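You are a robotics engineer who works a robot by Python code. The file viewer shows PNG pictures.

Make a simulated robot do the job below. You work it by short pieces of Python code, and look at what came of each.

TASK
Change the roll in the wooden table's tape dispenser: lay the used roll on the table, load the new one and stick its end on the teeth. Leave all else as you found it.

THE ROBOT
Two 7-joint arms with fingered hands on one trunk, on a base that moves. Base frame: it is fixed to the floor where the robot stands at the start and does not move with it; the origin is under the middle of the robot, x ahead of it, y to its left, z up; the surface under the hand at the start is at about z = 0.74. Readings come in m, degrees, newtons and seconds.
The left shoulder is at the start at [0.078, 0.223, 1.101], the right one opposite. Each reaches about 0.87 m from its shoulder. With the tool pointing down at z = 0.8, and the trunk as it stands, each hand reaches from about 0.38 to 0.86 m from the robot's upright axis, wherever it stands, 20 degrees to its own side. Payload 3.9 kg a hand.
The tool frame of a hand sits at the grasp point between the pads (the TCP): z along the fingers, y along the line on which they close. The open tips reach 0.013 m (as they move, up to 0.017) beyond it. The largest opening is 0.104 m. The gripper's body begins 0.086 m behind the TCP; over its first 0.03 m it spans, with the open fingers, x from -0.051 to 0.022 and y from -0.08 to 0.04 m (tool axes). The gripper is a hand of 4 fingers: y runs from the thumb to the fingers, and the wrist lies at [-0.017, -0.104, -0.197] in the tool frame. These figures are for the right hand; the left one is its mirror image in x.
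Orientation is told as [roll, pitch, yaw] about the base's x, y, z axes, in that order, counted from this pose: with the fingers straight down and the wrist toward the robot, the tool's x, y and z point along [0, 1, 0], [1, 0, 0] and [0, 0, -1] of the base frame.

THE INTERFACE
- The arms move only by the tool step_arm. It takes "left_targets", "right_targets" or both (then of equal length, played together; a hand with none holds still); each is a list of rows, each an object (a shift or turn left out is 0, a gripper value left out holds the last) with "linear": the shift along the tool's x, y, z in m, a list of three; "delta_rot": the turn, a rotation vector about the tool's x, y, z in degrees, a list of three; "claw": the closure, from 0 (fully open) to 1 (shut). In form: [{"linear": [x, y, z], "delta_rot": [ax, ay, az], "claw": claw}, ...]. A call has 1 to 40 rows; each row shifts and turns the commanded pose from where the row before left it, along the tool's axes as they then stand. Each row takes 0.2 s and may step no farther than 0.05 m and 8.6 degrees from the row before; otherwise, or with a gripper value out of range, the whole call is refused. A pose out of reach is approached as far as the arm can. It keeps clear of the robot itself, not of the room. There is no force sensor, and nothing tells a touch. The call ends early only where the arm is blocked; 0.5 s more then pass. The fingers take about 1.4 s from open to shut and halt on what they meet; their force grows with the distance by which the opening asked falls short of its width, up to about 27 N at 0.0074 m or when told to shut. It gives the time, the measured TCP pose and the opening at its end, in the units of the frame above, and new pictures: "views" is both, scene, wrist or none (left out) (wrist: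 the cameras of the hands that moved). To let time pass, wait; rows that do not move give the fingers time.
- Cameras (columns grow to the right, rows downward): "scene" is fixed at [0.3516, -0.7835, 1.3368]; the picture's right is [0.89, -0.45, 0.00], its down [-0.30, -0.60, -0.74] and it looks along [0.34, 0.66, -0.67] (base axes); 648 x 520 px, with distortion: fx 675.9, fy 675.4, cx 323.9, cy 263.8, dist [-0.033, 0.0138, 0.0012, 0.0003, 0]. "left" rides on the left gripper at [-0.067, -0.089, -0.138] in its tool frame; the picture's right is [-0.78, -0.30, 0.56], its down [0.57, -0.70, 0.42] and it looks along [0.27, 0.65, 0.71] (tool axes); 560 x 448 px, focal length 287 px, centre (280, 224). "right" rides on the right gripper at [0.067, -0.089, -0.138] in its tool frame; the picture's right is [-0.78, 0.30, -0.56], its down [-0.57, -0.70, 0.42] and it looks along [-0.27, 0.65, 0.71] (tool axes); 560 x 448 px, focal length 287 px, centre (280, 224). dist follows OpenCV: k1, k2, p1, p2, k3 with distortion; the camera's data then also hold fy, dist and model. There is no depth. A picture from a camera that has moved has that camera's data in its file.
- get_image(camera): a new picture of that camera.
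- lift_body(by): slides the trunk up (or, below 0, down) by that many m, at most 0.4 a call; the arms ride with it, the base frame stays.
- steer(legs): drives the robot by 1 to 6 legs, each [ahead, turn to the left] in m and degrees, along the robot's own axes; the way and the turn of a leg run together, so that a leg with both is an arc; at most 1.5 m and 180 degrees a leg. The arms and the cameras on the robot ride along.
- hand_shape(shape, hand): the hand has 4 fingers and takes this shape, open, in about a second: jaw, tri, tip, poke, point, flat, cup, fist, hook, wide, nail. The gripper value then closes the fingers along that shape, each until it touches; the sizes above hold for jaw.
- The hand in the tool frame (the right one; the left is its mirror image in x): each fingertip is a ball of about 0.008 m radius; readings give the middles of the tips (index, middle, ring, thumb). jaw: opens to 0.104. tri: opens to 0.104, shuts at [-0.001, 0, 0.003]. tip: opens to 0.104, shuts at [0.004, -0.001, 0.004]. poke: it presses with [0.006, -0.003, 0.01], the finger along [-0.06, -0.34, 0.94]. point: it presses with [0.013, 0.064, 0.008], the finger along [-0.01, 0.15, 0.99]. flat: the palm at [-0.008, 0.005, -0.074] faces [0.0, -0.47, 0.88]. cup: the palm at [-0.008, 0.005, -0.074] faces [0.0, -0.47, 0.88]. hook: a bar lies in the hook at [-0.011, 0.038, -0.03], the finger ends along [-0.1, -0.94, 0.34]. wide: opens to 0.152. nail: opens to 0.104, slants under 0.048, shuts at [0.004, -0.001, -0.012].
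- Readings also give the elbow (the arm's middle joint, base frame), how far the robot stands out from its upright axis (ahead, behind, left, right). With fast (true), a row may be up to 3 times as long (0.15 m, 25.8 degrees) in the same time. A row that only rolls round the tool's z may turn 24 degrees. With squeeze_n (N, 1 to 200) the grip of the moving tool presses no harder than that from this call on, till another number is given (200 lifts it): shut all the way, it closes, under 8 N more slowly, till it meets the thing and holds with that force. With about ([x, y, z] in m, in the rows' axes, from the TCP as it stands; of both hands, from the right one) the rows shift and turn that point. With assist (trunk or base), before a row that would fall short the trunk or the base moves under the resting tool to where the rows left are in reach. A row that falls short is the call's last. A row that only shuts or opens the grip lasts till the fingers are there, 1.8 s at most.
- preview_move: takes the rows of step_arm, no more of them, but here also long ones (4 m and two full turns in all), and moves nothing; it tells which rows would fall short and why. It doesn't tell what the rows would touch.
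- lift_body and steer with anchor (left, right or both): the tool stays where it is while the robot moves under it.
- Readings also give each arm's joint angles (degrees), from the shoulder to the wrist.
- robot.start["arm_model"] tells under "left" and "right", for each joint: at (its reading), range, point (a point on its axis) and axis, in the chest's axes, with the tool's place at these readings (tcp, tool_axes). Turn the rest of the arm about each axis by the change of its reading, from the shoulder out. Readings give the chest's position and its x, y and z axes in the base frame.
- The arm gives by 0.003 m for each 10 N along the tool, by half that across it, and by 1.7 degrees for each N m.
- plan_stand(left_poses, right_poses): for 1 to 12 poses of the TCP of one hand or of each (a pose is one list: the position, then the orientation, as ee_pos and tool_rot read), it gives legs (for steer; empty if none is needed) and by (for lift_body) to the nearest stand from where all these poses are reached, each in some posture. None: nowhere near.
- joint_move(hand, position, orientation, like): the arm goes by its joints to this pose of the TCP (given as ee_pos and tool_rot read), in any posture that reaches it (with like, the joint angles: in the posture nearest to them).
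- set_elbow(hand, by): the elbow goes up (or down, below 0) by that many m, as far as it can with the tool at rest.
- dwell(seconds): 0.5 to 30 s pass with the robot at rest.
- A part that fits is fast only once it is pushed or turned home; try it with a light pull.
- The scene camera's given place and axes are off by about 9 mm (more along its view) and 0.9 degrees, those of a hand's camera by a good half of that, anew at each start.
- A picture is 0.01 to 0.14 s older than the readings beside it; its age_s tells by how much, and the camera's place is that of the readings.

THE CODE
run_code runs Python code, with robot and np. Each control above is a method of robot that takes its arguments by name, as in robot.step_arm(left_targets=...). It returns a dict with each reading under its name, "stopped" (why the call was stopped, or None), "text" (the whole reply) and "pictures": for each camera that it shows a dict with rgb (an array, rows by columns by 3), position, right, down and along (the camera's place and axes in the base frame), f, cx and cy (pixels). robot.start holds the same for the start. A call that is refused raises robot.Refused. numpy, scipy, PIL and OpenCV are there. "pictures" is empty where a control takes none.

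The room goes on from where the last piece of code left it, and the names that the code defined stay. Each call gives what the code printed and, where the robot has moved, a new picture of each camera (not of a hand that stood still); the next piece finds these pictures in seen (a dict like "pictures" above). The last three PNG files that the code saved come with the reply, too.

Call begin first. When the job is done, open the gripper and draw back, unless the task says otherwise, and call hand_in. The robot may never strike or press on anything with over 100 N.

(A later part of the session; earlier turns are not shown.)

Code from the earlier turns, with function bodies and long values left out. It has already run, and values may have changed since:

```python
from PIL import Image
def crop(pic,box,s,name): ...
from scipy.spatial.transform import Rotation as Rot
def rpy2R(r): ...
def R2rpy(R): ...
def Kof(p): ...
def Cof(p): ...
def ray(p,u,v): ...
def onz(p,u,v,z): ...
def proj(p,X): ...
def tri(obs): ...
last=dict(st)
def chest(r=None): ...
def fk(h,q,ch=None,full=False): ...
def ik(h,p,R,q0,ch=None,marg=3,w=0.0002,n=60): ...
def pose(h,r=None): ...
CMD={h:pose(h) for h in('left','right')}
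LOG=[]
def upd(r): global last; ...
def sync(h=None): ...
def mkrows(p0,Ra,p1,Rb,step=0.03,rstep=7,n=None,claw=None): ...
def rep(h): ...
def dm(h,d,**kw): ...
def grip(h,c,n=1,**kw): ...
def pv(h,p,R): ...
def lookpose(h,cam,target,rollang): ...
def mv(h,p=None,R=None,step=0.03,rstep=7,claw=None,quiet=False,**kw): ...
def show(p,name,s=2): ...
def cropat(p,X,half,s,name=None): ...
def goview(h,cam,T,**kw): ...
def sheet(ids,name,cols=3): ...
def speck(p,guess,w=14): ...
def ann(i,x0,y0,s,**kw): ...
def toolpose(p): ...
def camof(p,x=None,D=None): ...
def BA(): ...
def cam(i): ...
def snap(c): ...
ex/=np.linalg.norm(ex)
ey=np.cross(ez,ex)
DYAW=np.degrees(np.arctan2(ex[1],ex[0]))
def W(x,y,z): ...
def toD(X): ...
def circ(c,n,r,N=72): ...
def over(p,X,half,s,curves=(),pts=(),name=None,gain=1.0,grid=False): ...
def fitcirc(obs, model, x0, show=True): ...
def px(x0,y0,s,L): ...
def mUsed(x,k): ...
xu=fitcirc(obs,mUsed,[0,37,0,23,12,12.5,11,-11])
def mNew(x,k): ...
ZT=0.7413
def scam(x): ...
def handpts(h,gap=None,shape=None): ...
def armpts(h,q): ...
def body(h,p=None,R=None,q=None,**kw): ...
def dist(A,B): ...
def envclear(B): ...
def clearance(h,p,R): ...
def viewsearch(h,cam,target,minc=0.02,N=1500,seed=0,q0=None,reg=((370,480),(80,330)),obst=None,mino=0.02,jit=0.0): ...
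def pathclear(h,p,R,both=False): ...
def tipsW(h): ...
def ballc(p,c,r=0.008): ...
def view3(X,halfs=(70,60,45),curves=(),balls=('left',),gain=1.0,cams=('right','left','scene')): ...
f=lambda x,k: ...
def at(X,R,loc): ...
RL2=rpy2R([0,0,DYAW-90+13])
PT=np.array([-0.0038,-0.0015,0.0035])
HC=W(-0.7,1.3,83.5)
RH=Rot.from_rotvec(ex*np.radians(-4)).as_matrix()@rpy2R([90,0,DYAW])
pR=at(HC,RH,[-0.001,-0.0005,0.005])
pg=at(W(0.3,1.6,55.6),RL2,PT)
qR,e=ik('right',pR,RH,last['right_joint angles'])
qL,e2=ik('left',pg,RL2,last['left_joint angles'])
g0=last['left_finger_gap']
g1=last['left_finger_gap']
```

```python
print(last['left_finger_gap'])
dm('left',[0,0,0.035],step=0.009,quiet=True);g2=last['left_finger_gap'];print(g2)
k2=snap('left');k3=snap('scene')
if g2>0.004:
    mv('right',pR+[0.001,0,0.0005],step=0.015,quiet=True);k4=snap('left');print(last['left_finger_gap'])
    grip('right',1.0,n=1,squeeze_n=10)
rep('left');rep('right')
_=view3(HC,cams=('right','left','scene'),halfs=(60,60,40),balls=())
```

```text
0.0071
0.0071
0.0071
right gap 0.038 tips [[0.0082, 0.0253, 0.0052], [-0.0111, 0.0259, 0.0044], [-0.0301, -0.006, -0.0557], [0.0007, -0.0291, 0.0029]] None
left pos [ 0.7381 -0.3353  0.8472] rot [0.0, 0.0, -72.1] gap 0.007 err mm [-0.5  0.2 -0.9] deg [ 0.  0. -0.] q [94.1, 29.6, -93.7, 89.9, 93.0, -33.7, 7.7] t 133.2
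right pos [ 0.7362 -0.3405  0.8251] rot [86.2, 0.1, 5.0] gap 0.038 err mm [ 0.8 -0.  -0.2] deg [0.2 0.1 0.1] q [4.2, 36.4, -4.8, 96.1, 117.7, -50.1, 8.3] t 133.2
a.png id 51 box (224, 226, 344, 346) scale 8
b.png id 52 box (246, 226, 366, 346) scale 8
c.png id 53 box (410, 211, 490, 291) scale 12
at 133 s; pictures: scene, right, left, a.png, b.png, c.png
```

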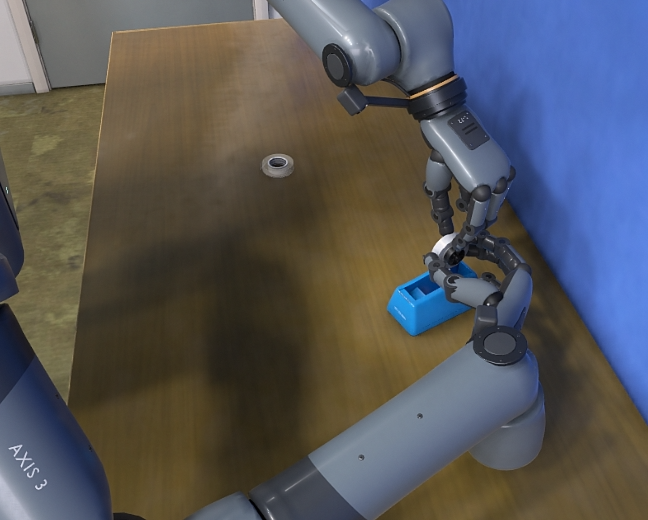

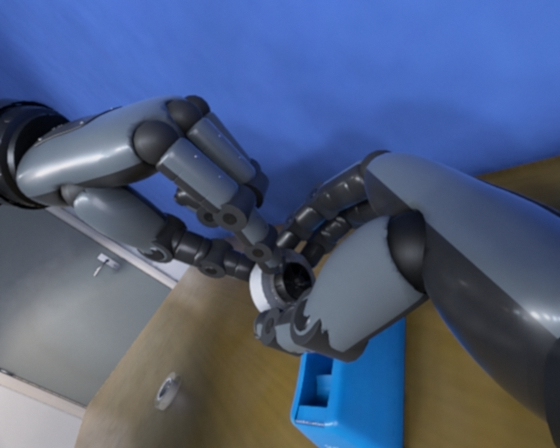

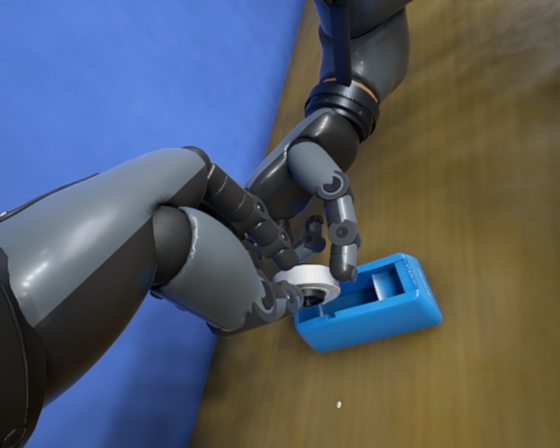

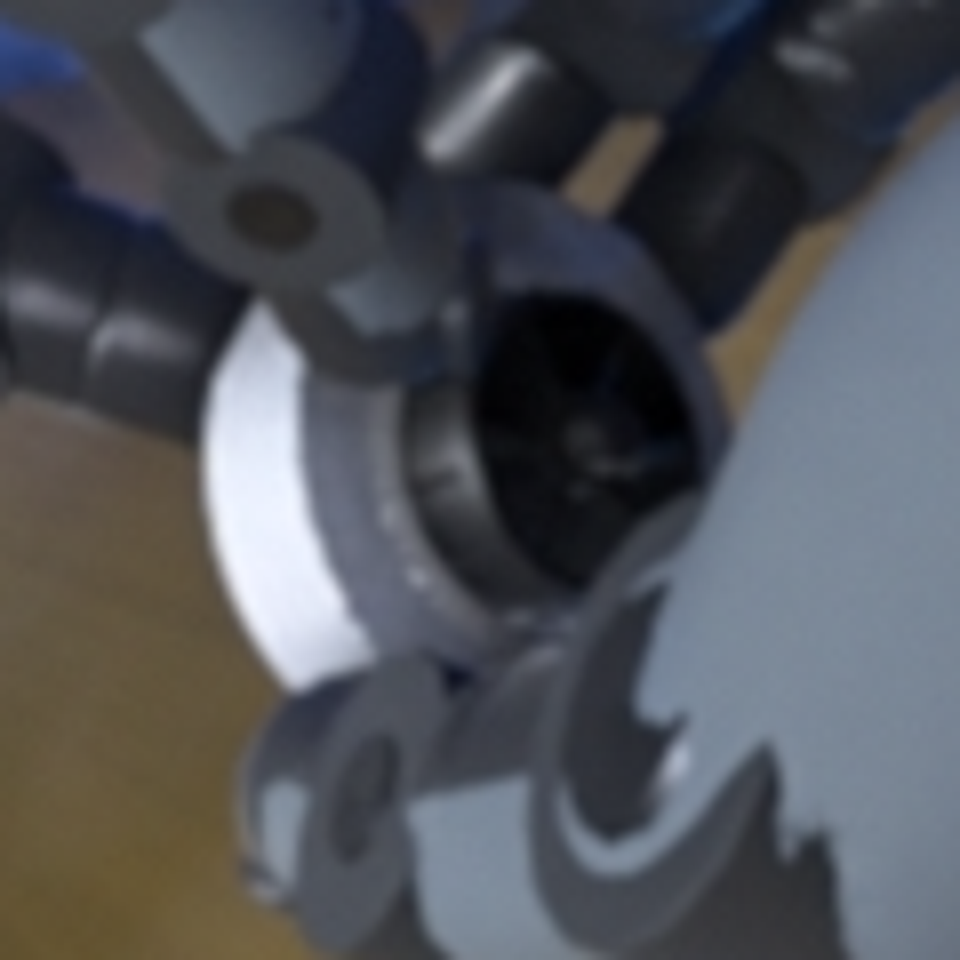

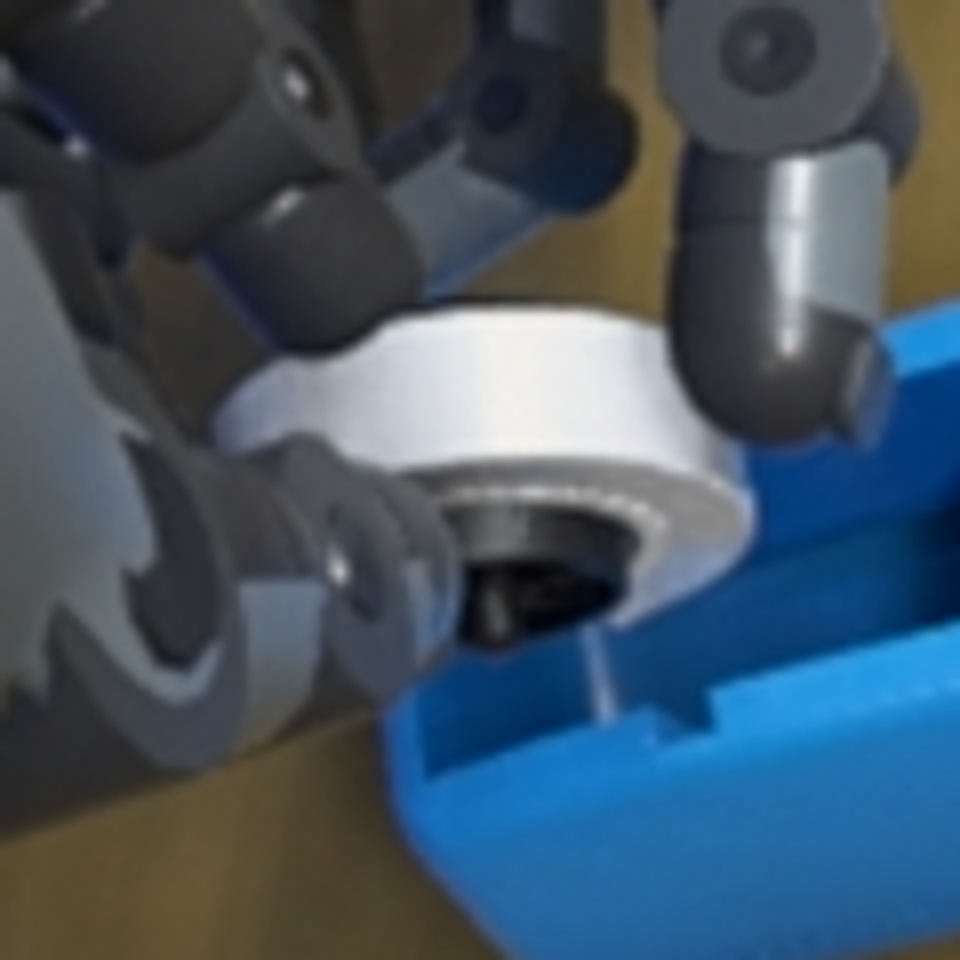

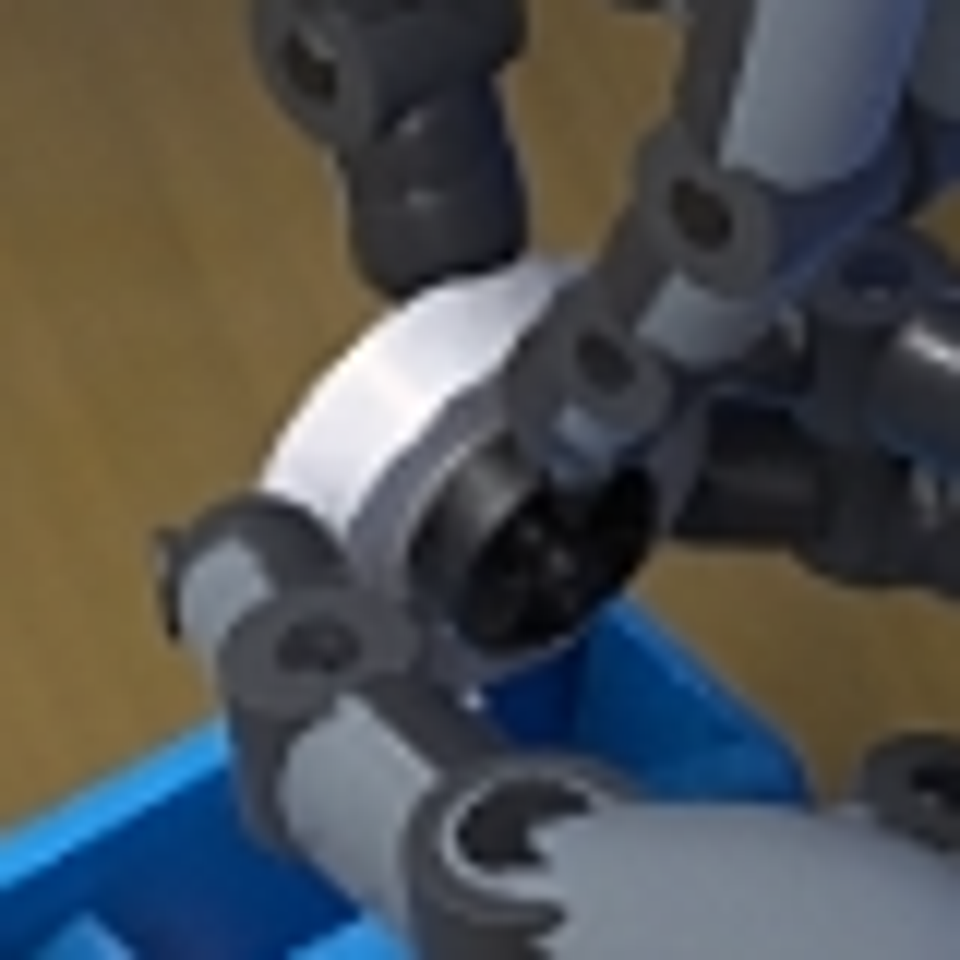

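```python
grip('left',0.7,n=1,squeeze_n=200)
dm('left',[0,0,0.03],step=0.015,quiet=True)
dm('left',[0,0.07,0.0],quiet=True)
print(last['right_finger_gap'])
v=viewsearch('left',HC+[-0.035,0.085,0.035],HC,jit=0.01,reg=((370,450),(110,300)))
if v:
    c=pathclear('left',*v,True);print(c)
_=view3(HC,cams=('right','left','scene'),halfs=(60,60,40),balls=())
```

```text
left gap 0.0296 tips [[-0.0088, 0.0223, 0.005], [0.0109, -0.0039, -0.0461], [0.0301, -0.0072, -0.0534], [-0.0008, -0.0249, 0.0034]] None
0.0365
view [ 0.8298 -0.3605  0.8171] [ 12. -35. -75.] [ 63.  25. -74.  77.  68.  -5. -10.] [404. 207.] clear 0.034 cam [ 0.7001 -0.2485  0.864 ]
(np.float64(0.0251), np.float64(0.0076))
a.png id 54 box (223, 225, 343, 345) scale 8
b.png id 55 box (256, 158, 376, 278) scale 8
c.png id 56 box (410, 211, 490, 291) scale 12
at 137 s; pictures: scene, left, a.png, b.png, c.png
```

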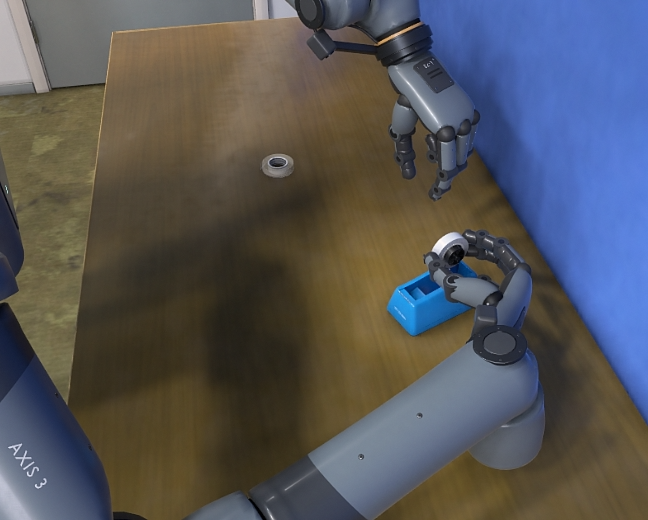

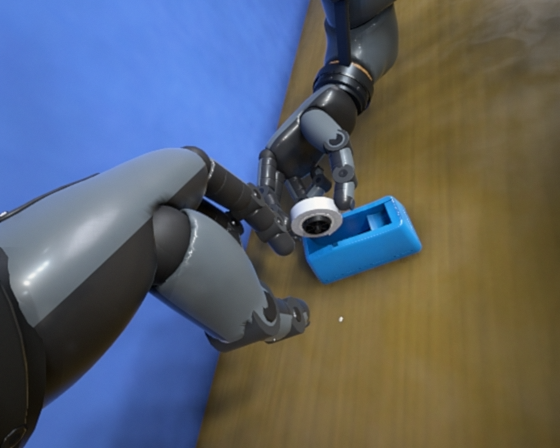

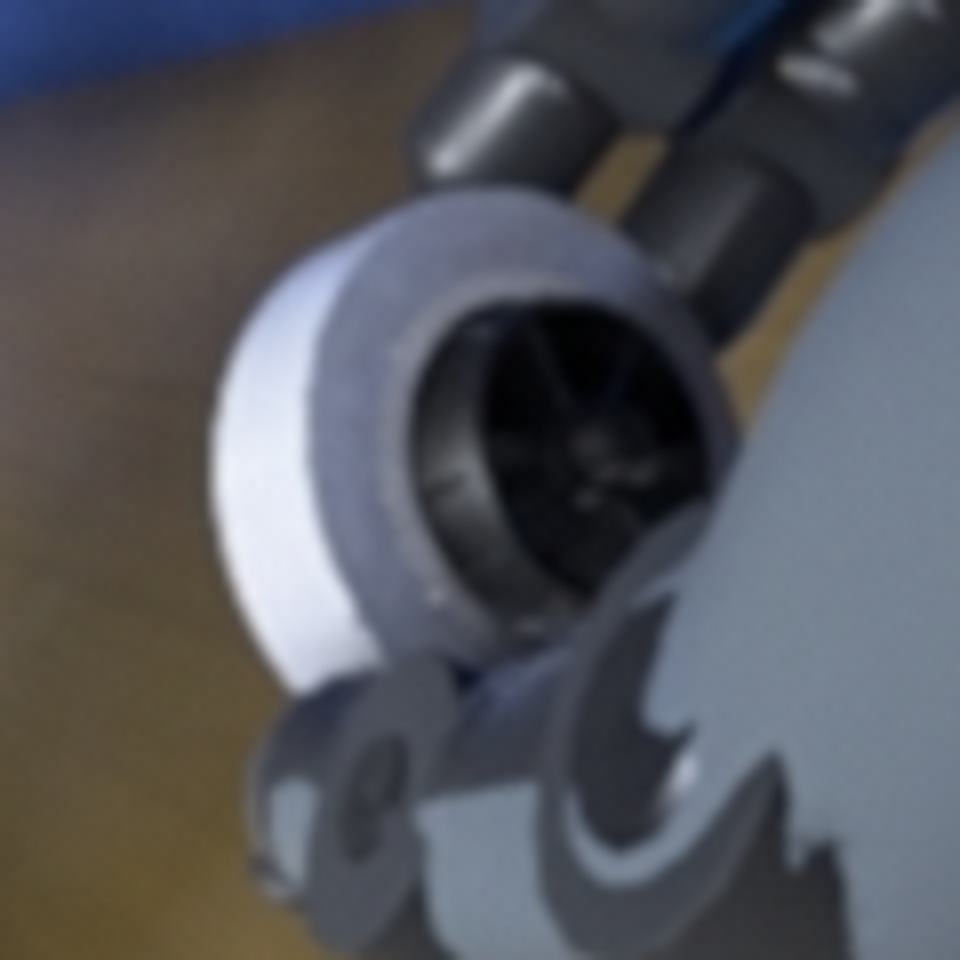

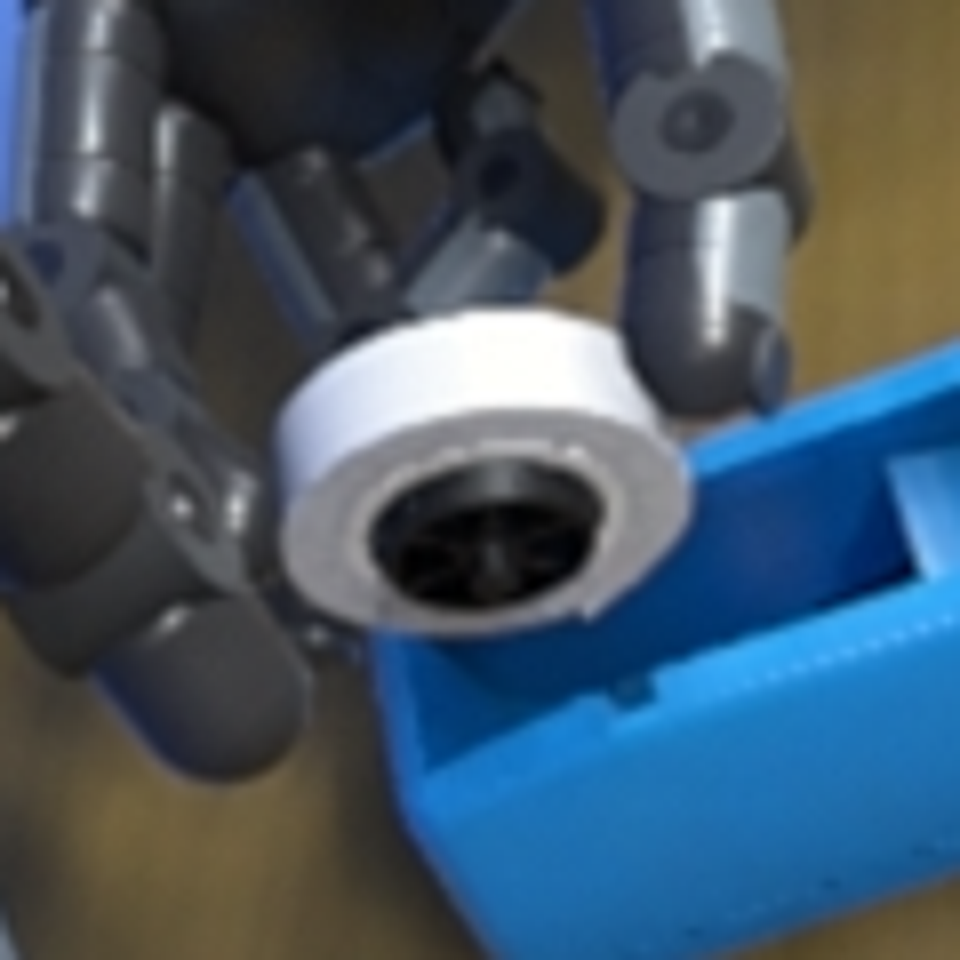

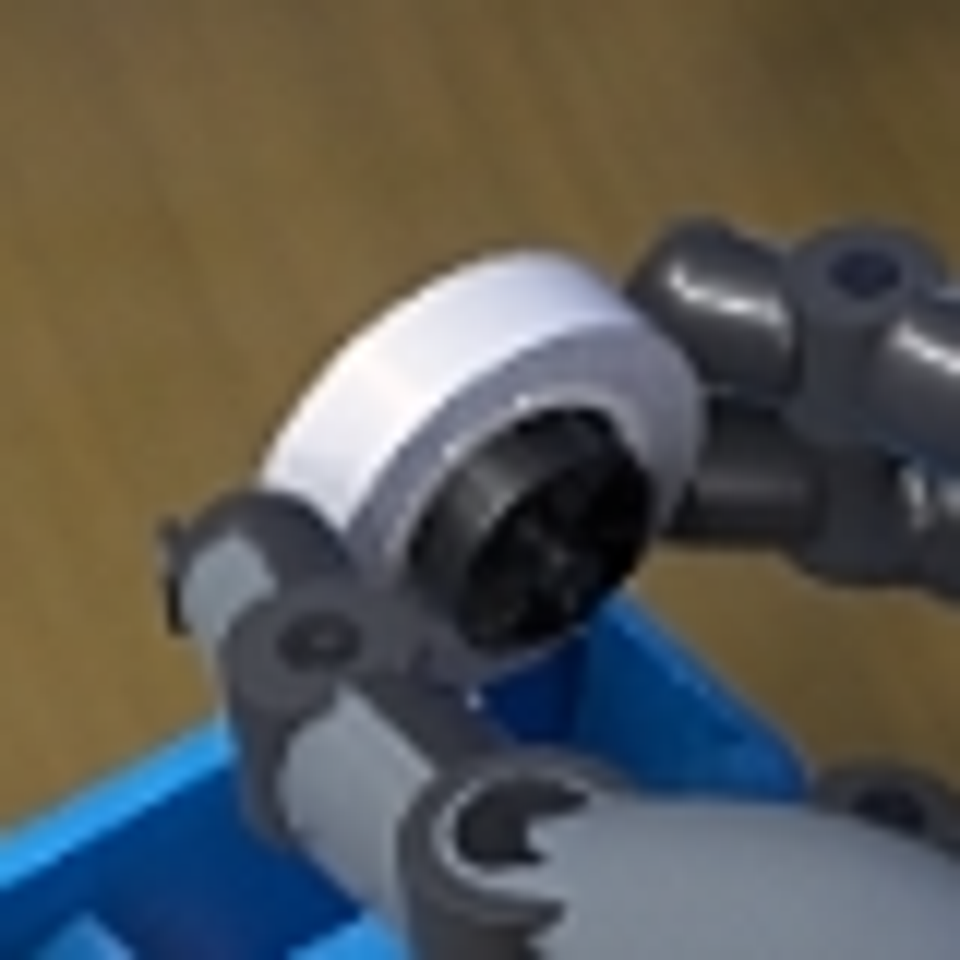

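```python
def best(h):
    pp,R=pose(h);c=CMD[h]
    if np.linalg.norm(c[0]-pp)<0.003: return (pp+c[0])/2,Rot.from_matrix([R,c[1]]).mean().as_matrix()
    return pp,R
def rollmodel(frame,R_,w=12.0,rh=12.4,Lh=21.5):
    p0,Rf=frame
    def m(x,k):
        c=p0+Rf@np.array(x[:3])/1e3;n=Rf@np.array([np.tan(np.radians(x[3])),np.tan(np.radians(x[4])),1]);n/=np.linalg.norm(n)
        s={'p':1,'m':-1}[k[-1]]
        if k[0]=='o': return circ(c+n*s*w/2e3,n,R_/1e3,90)
        if k[0]=='h': return circ(c+n*s*w/2e3,n,rh/1e3,60)
        if k[0]=='c': return circ(c+n*s*w/2e3,n,15.3/1e3,60)
        if k[0]=='e': return circ(c+n*(x[5]+s*Lh/2)/1e3,n,rh/1e3,60)
        if k[0]=='a': return circ(c+n*(x[5]+s*15)/1e3,n,2/1e3,16)
    return m
fr=LOG[54]['tp'];m=rollmodel(fr,22.05)
obs=[(cam(54),'om',px(223,225,8,[(305,450),(318,330),(400,215),(490,184),(620,235),(700,345),(335,570),(380,655)])),
(cam(54),'op',px(223,225,8,[(210,460),(235,330),(300,258),(232,600),(285,690)])),
(cam(54),'em',px(223,225,8,[(478,420),(500,320),(600,305),(690,380),(520,545)])),
(cam(54),'hm',px(223,225,8,[(408,440),(450,320),(445,565)])),
(cam(55),'op',px(256,158,8,[(281,535),(350,455),(500,405),(640,428),(694,490),(480,636),(340,608)])),
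(cam(55),'om',px(256,158,8,[(275,440),(360,345),(500,309),(600,322)])),
(cam(55),'hp',px(256,158,8,[(368,530),(430,472),(510,453),(590,478)])),
(cam(56),'om',px(410,211,12,[(360,520),(440,405),(600,322),(690,380),(702,440)])),
(cam(56),'op',px(410,211,12,[(268,470),(350,345),(520,250)]))]
xr=fitcirc(obs,m,[0,0,6,0,0,-2])
print(last['right_fingertips'])
cur=[m(xr,k) for k in('op','om','ep','em','ap','am')]
over(cam(54),HC,50,9,cur,name='a.png',gain=1.5);over(cam(55),HC,40,11,cur,name='b.png',gain=1.5)
```

```text
fit [-1.0657 -0.4357  5.4628  5.6501  1.593  -2.7064] rms px 0.73 sd [0.1292 0.1448 0.1894 0.6464 0.5729 0.4631]
[[0.0082, 0.0253, 0.0052], [-0.0107, 0.0248, 0.0032], [-0.0296, -0.0043, -0.0648], [0.0007, -0.0291, 0.0029]]
a.png id 54 box (233, 235, 333, 335) scale 9
b.png id 55 box (276, 178, 356, 258) scale 11
at 137 s; pictures: a.png, b.png
```

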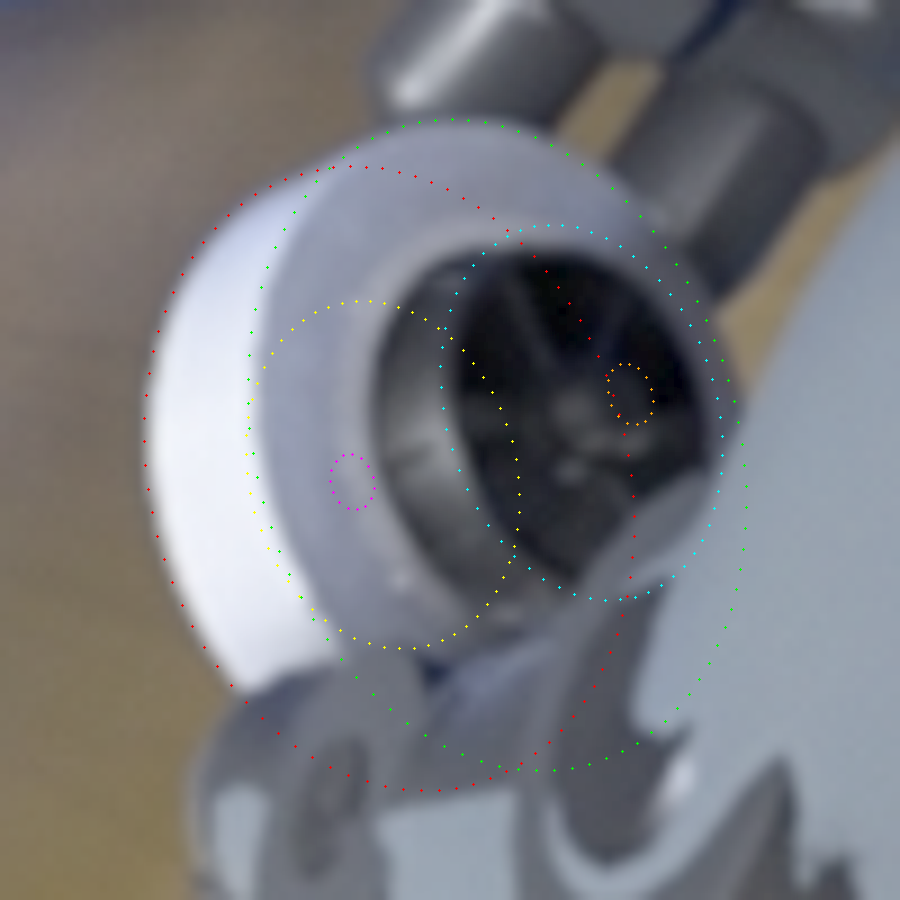

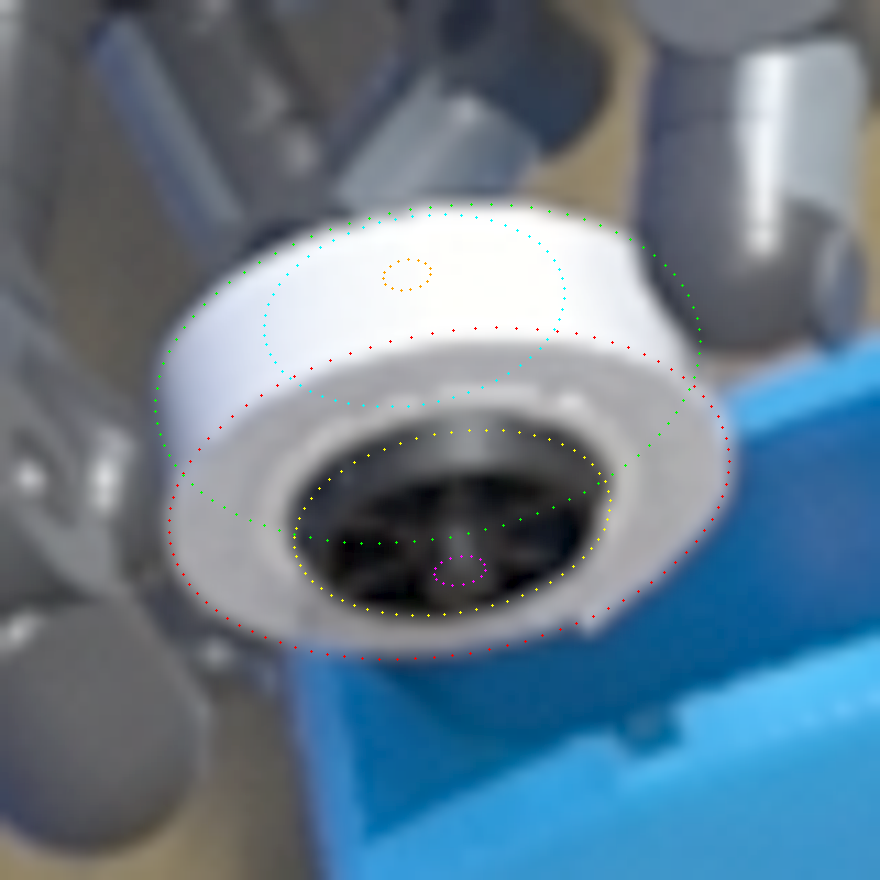

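```python
US=np.array([0.61,-0.17,ZT])
mv('left',[0.72,-0.05,0.90],[10,0,-60],quiet=True)
dm('right',[0,0,0.02],step=0.01,quiet=True)
R1=rpy2R([80,0,15])
print(pathclear('right',US+[0,0,0.10],R1,True))
mv('right',US+[0,0,0.10],R1,step=0.02)
R2=rpy2R([62,0,15])
print(pathclear('right',US+[0,0,0.042],R2,True))
mv('right',US+[0,0,0.042],R2,step=0.012,rstep=5)
_=view3(US+[0,0,0.04],cams=('right','left','scene'),halfs=(60,50,40),balls=(),gain=1.4)
```

```text
(np.float64(0.0012), np.float64(0.1147))
right pos [ 0.6103 -0.17    0.8402] rot [80.2, 0.1, 14.9] gap 0.0365 err mm [ 0.3  0.  -1.1] deg [ 0.2  0.1 -0.1] q [-1.2, 42.0, -28.5, 125.8, 91.5, -30.0, 28.9] t 142.5
(np.float64(0.0221), np.float64(0.1147))
right pos [ 0.6099 -0.169   0.7827] rot [62.5, 0.1, 15.0] gap 0.0365 err mm [-0.1  1.  -0.6] deg [ 0.5  0.2 -0. ] q [1.1, 43.0, -36.6, 125.2, 62.6, -31.6, 41.9] t 143.9
a.png id 57 box (230, 223, 350, 343) scale 8
b.png id 58 box (445, 98, 545, 198) scale 9
c.png id 59 box (253, 188, 333, 268) scale 12
at 144 s; pictures: scene, right, left, a.png, b.png, c.png
```

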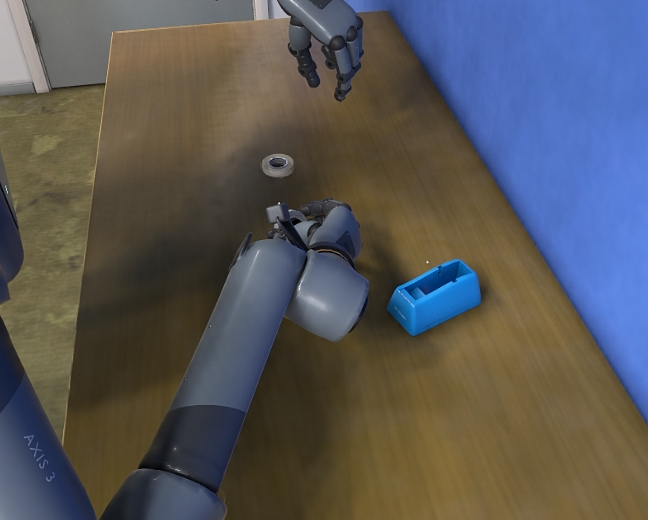

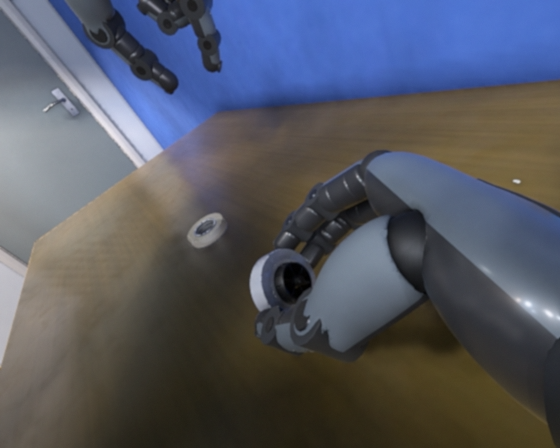

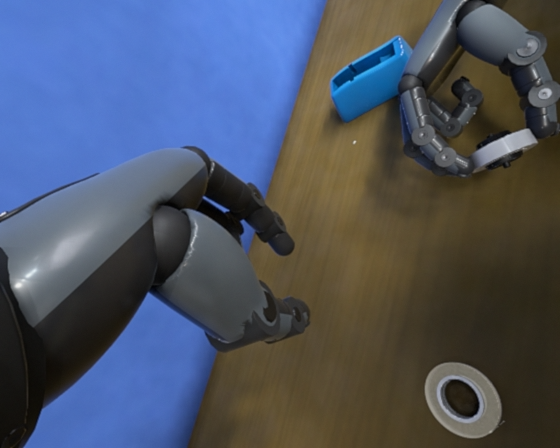

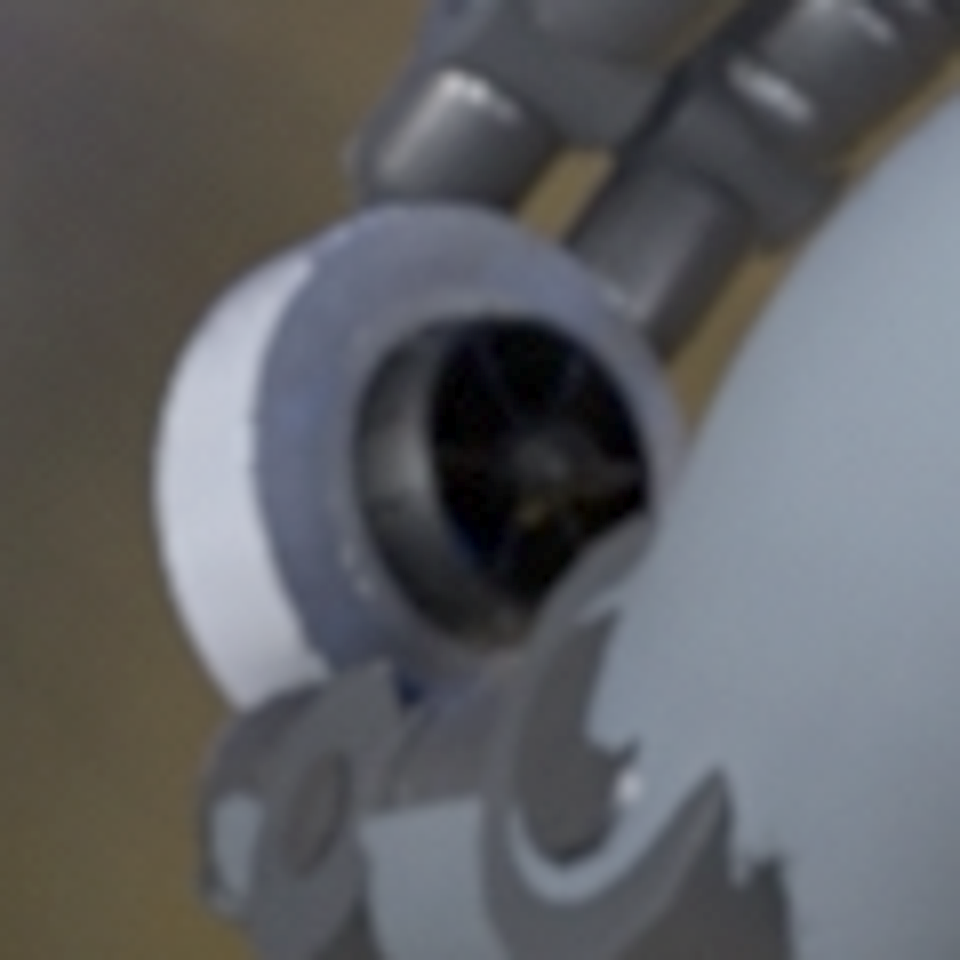

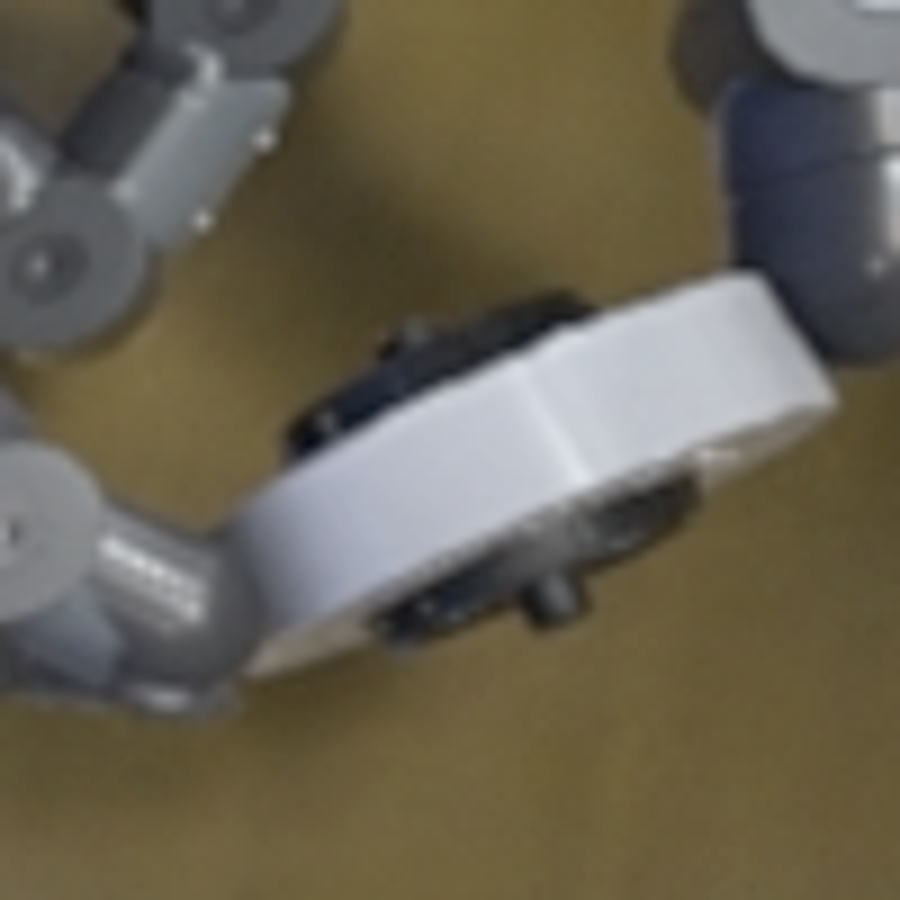

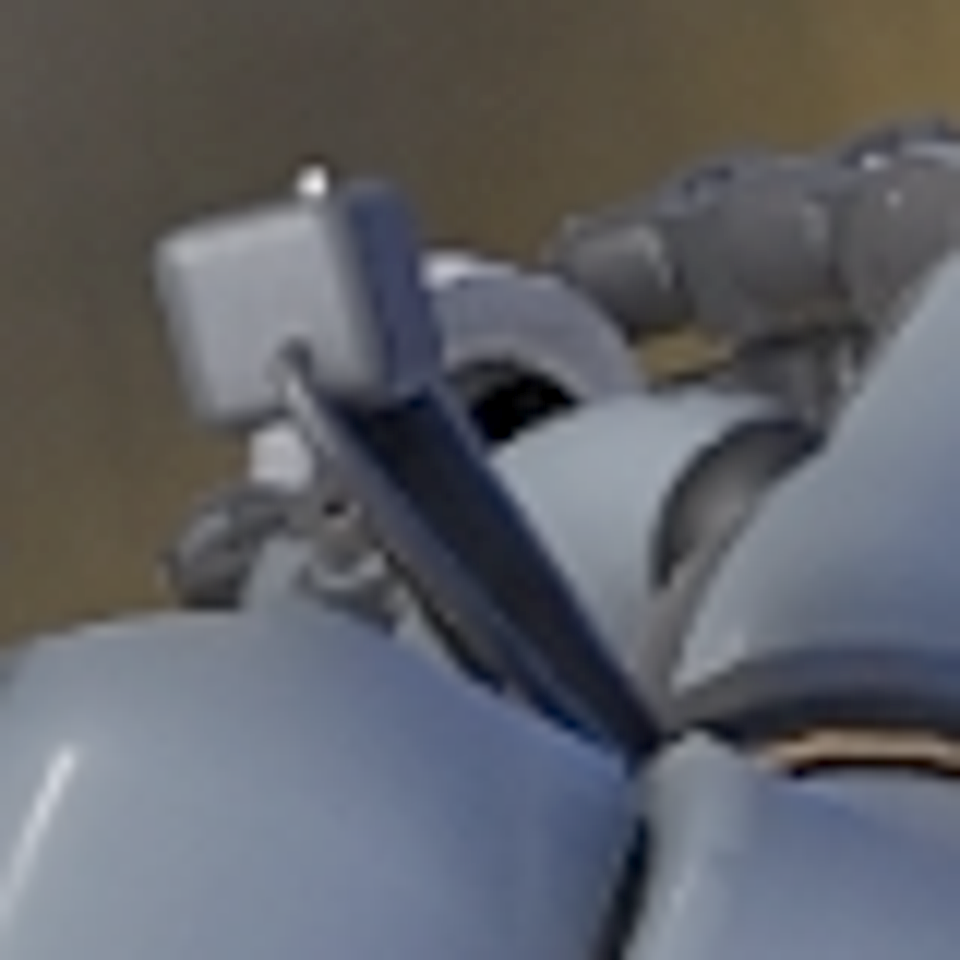

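```python
def alignR(R,nloc,nw):
    a=R@nloc/np.linalg.norm(nloc);nw=np.array(nw,float);ax=np.cross(a,nw)
    return Rot.from_rotvec(ax/max(np.linalg.norm(ax),1e-12)*np.arctan2(np.linalg.norm(ax),a@nw)).as_matrix()@R
nU=np.array([np.tan(np.radians(xr[3])),np.tan(np.radians(xr[4])),1]);cU=xr[:3]/1e3
RD=alignR(rpy2R([0,0,35]),nU,[0,0,-1])
print(R2rpy(RD))
mv('right',at(US+[0,0,0.028],rpy2R([40,0,22]),cU),rpy2R([40,0,22]),step=0.01,rstep=5)
k1=snap('left')
mv('right',at(US+[0,0,0.019],RD,cU),RD,step=0.01,rstep=5)
v=viewsearch('left',US+[0.02,0.115,0.06],US+[0,0,0.015],jit=0.012,reg=((370,450),(110,300)))
if v:
    c=pathclear('left',*v,True);print(c)
_=view3(US+[0,0,0.02],cams=('right','left'),halfs=(60,50,40),balls=(),gain=1.4)
```

```text
[-5.6501  1.5852 34.9218]
right pos [ 0.6105 -0.1722  0.7732] rot [40.4, 0.4, 21.9] gap 0.0365 err mm [-0.9  0.1 -1. ] deg [ 0.2  0.5 -0.1] q [8.8, 43.1, -41.6, 127.9, 44.0, -48.0, 47.3] t 145.3
right pos [ 0.6095 -0.1682  0.7662] rot [-5.1, 1.8, 34.9] gap 0.0372 err mm [-0.1  0.2  0.6] deg [ 0.3  0.5 -0. ] q [28.6, 37.0, -63.7, 127.8, 13.7, -79.0, 44.7] t 147.8
none 0
a.png id 61 box (226, 224, 346, 344) scale 8
b.png id 62 box (450, 110, 550, 210) scale 9
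at 148 s; pictures: scene, right, a.png, b.png
```

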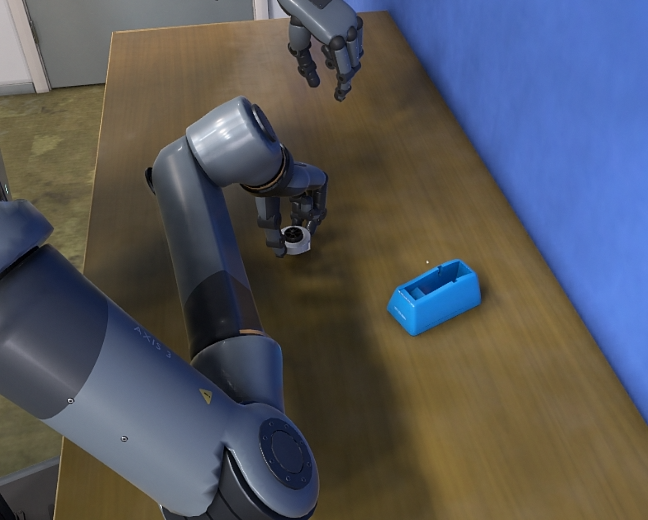

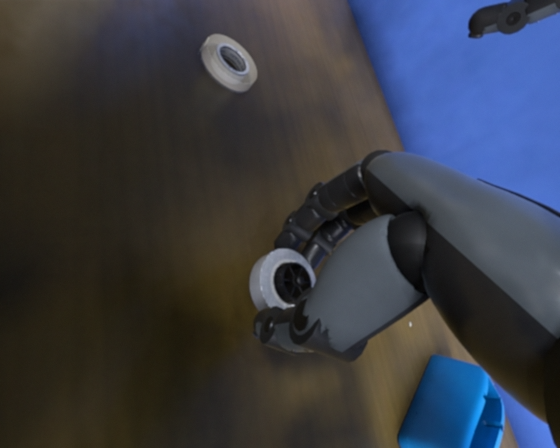

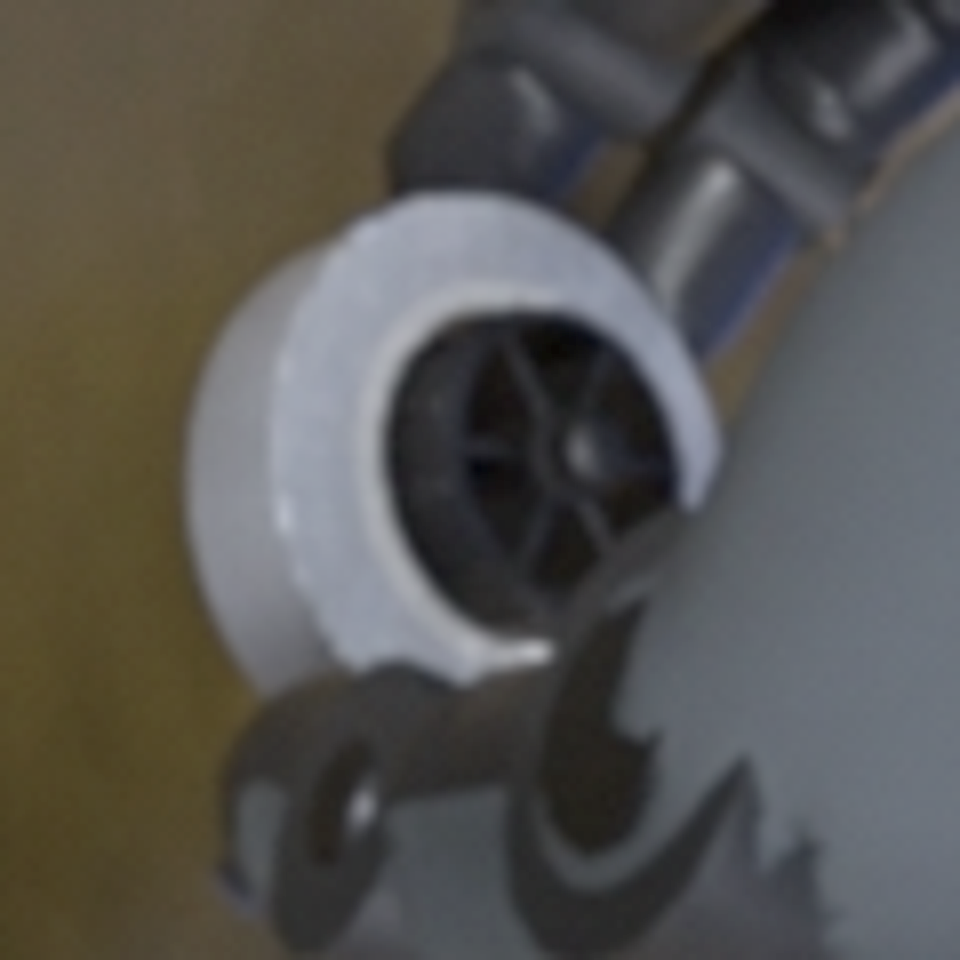

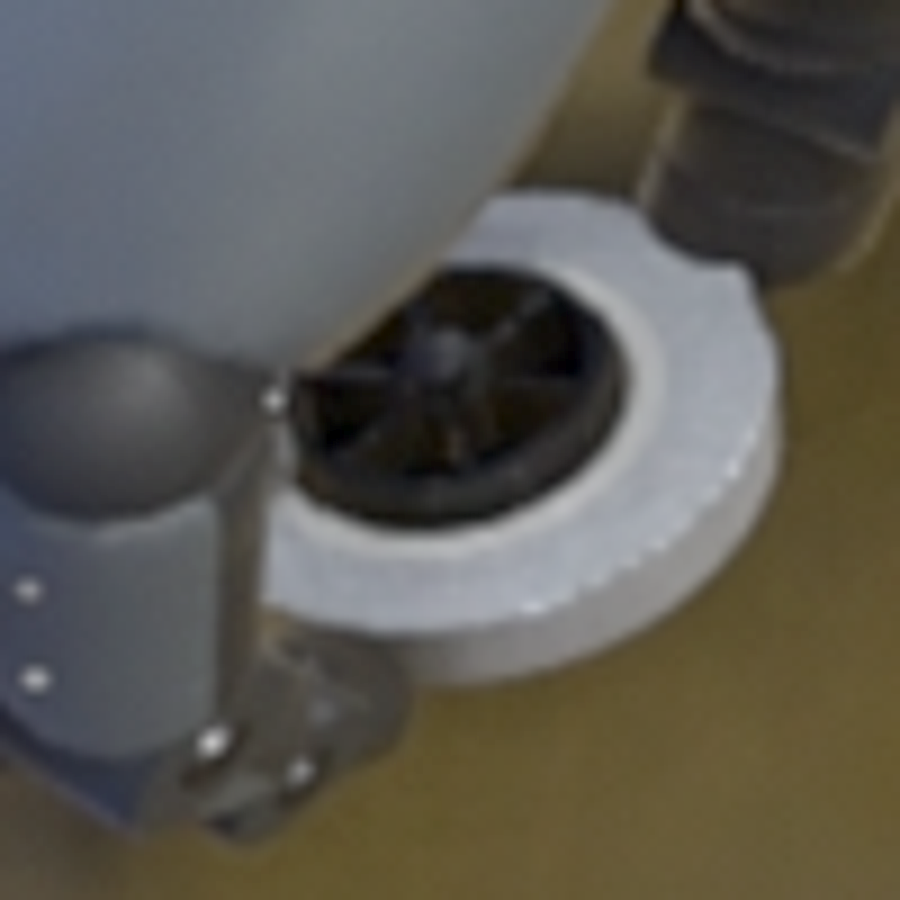

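```python
out=[]
for hgt in(0.0135,0.0105,0.0078):
    mv('right',at(US+[0,0,hgt],RD,cU),RD,step=0.0015)
    print(last['right_fingertips'])
    out.append([cropat(snap(c),US+[0,0,0.012],hf,s)[0] for c,hf,s in(('right',45,5),('left',45,5),('scene',25,9))])
Image.fromarray(np.vstack([np.hstack([np.asarray(i) for i in r]) for r in out])).point(lambda v:255*(v/255)**0.75).save('a.png')
```

```text
right pos [ 0.6094 -0.168   0.7594] rot [-5.1, 1.8, 34.9] gap 0.037 err mm [-0.2  0.4 -0.7] deg [ 0.3  0.5 -0. ] q [28.1, 37.0, -64.1, 127.2, 13.1, -78.2, 44.7] t 148.8
[[0.0087, 0.0238, 0.0041], [-0.0107, 0.0248, 0.0032], [-0.0296, -0.0043, -0.0648], [0.0003, -0.029, 0.0023]]
right pos [ 0.6085 -0.1686  0.7568] rot [-5.1, 1.8, 34.9] gap 0.037 err mm [-1.1 -0.2 -0.3] deg [ 0.3  0.5 -0. ] q [28.0, 37.0, -64.3, 126.9, 12.8, -77.8, 44.7] t 149.4
[[0.0087, 0.0238, 0.0041], [-0.0107, 0.0248, 0.0032], [-0.0296, -0.0043, -0.0648], [0.0003, -0.029, 0.0023]]
right pos [ 0.6094 -0.1687  0.7555] rot [-5.1, 1.8, 34.9] gap 0.037 err mm [-0.2 -0.3  1.1] deg [ 0.3  0.5 -0. ] q [27.8, 36.9, -64.4, 126.5, 12.6, -77.4, 44.7] t 150.0
[[0.0087, 0.0238, 0.0041], [-0.0107, 0.0248, 0.0032], [-0.0296, -0.0043, -0.0648], [0.0003, -0.029, 0.0023]]
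at 150 s; pictures: scene, right, a.png
```

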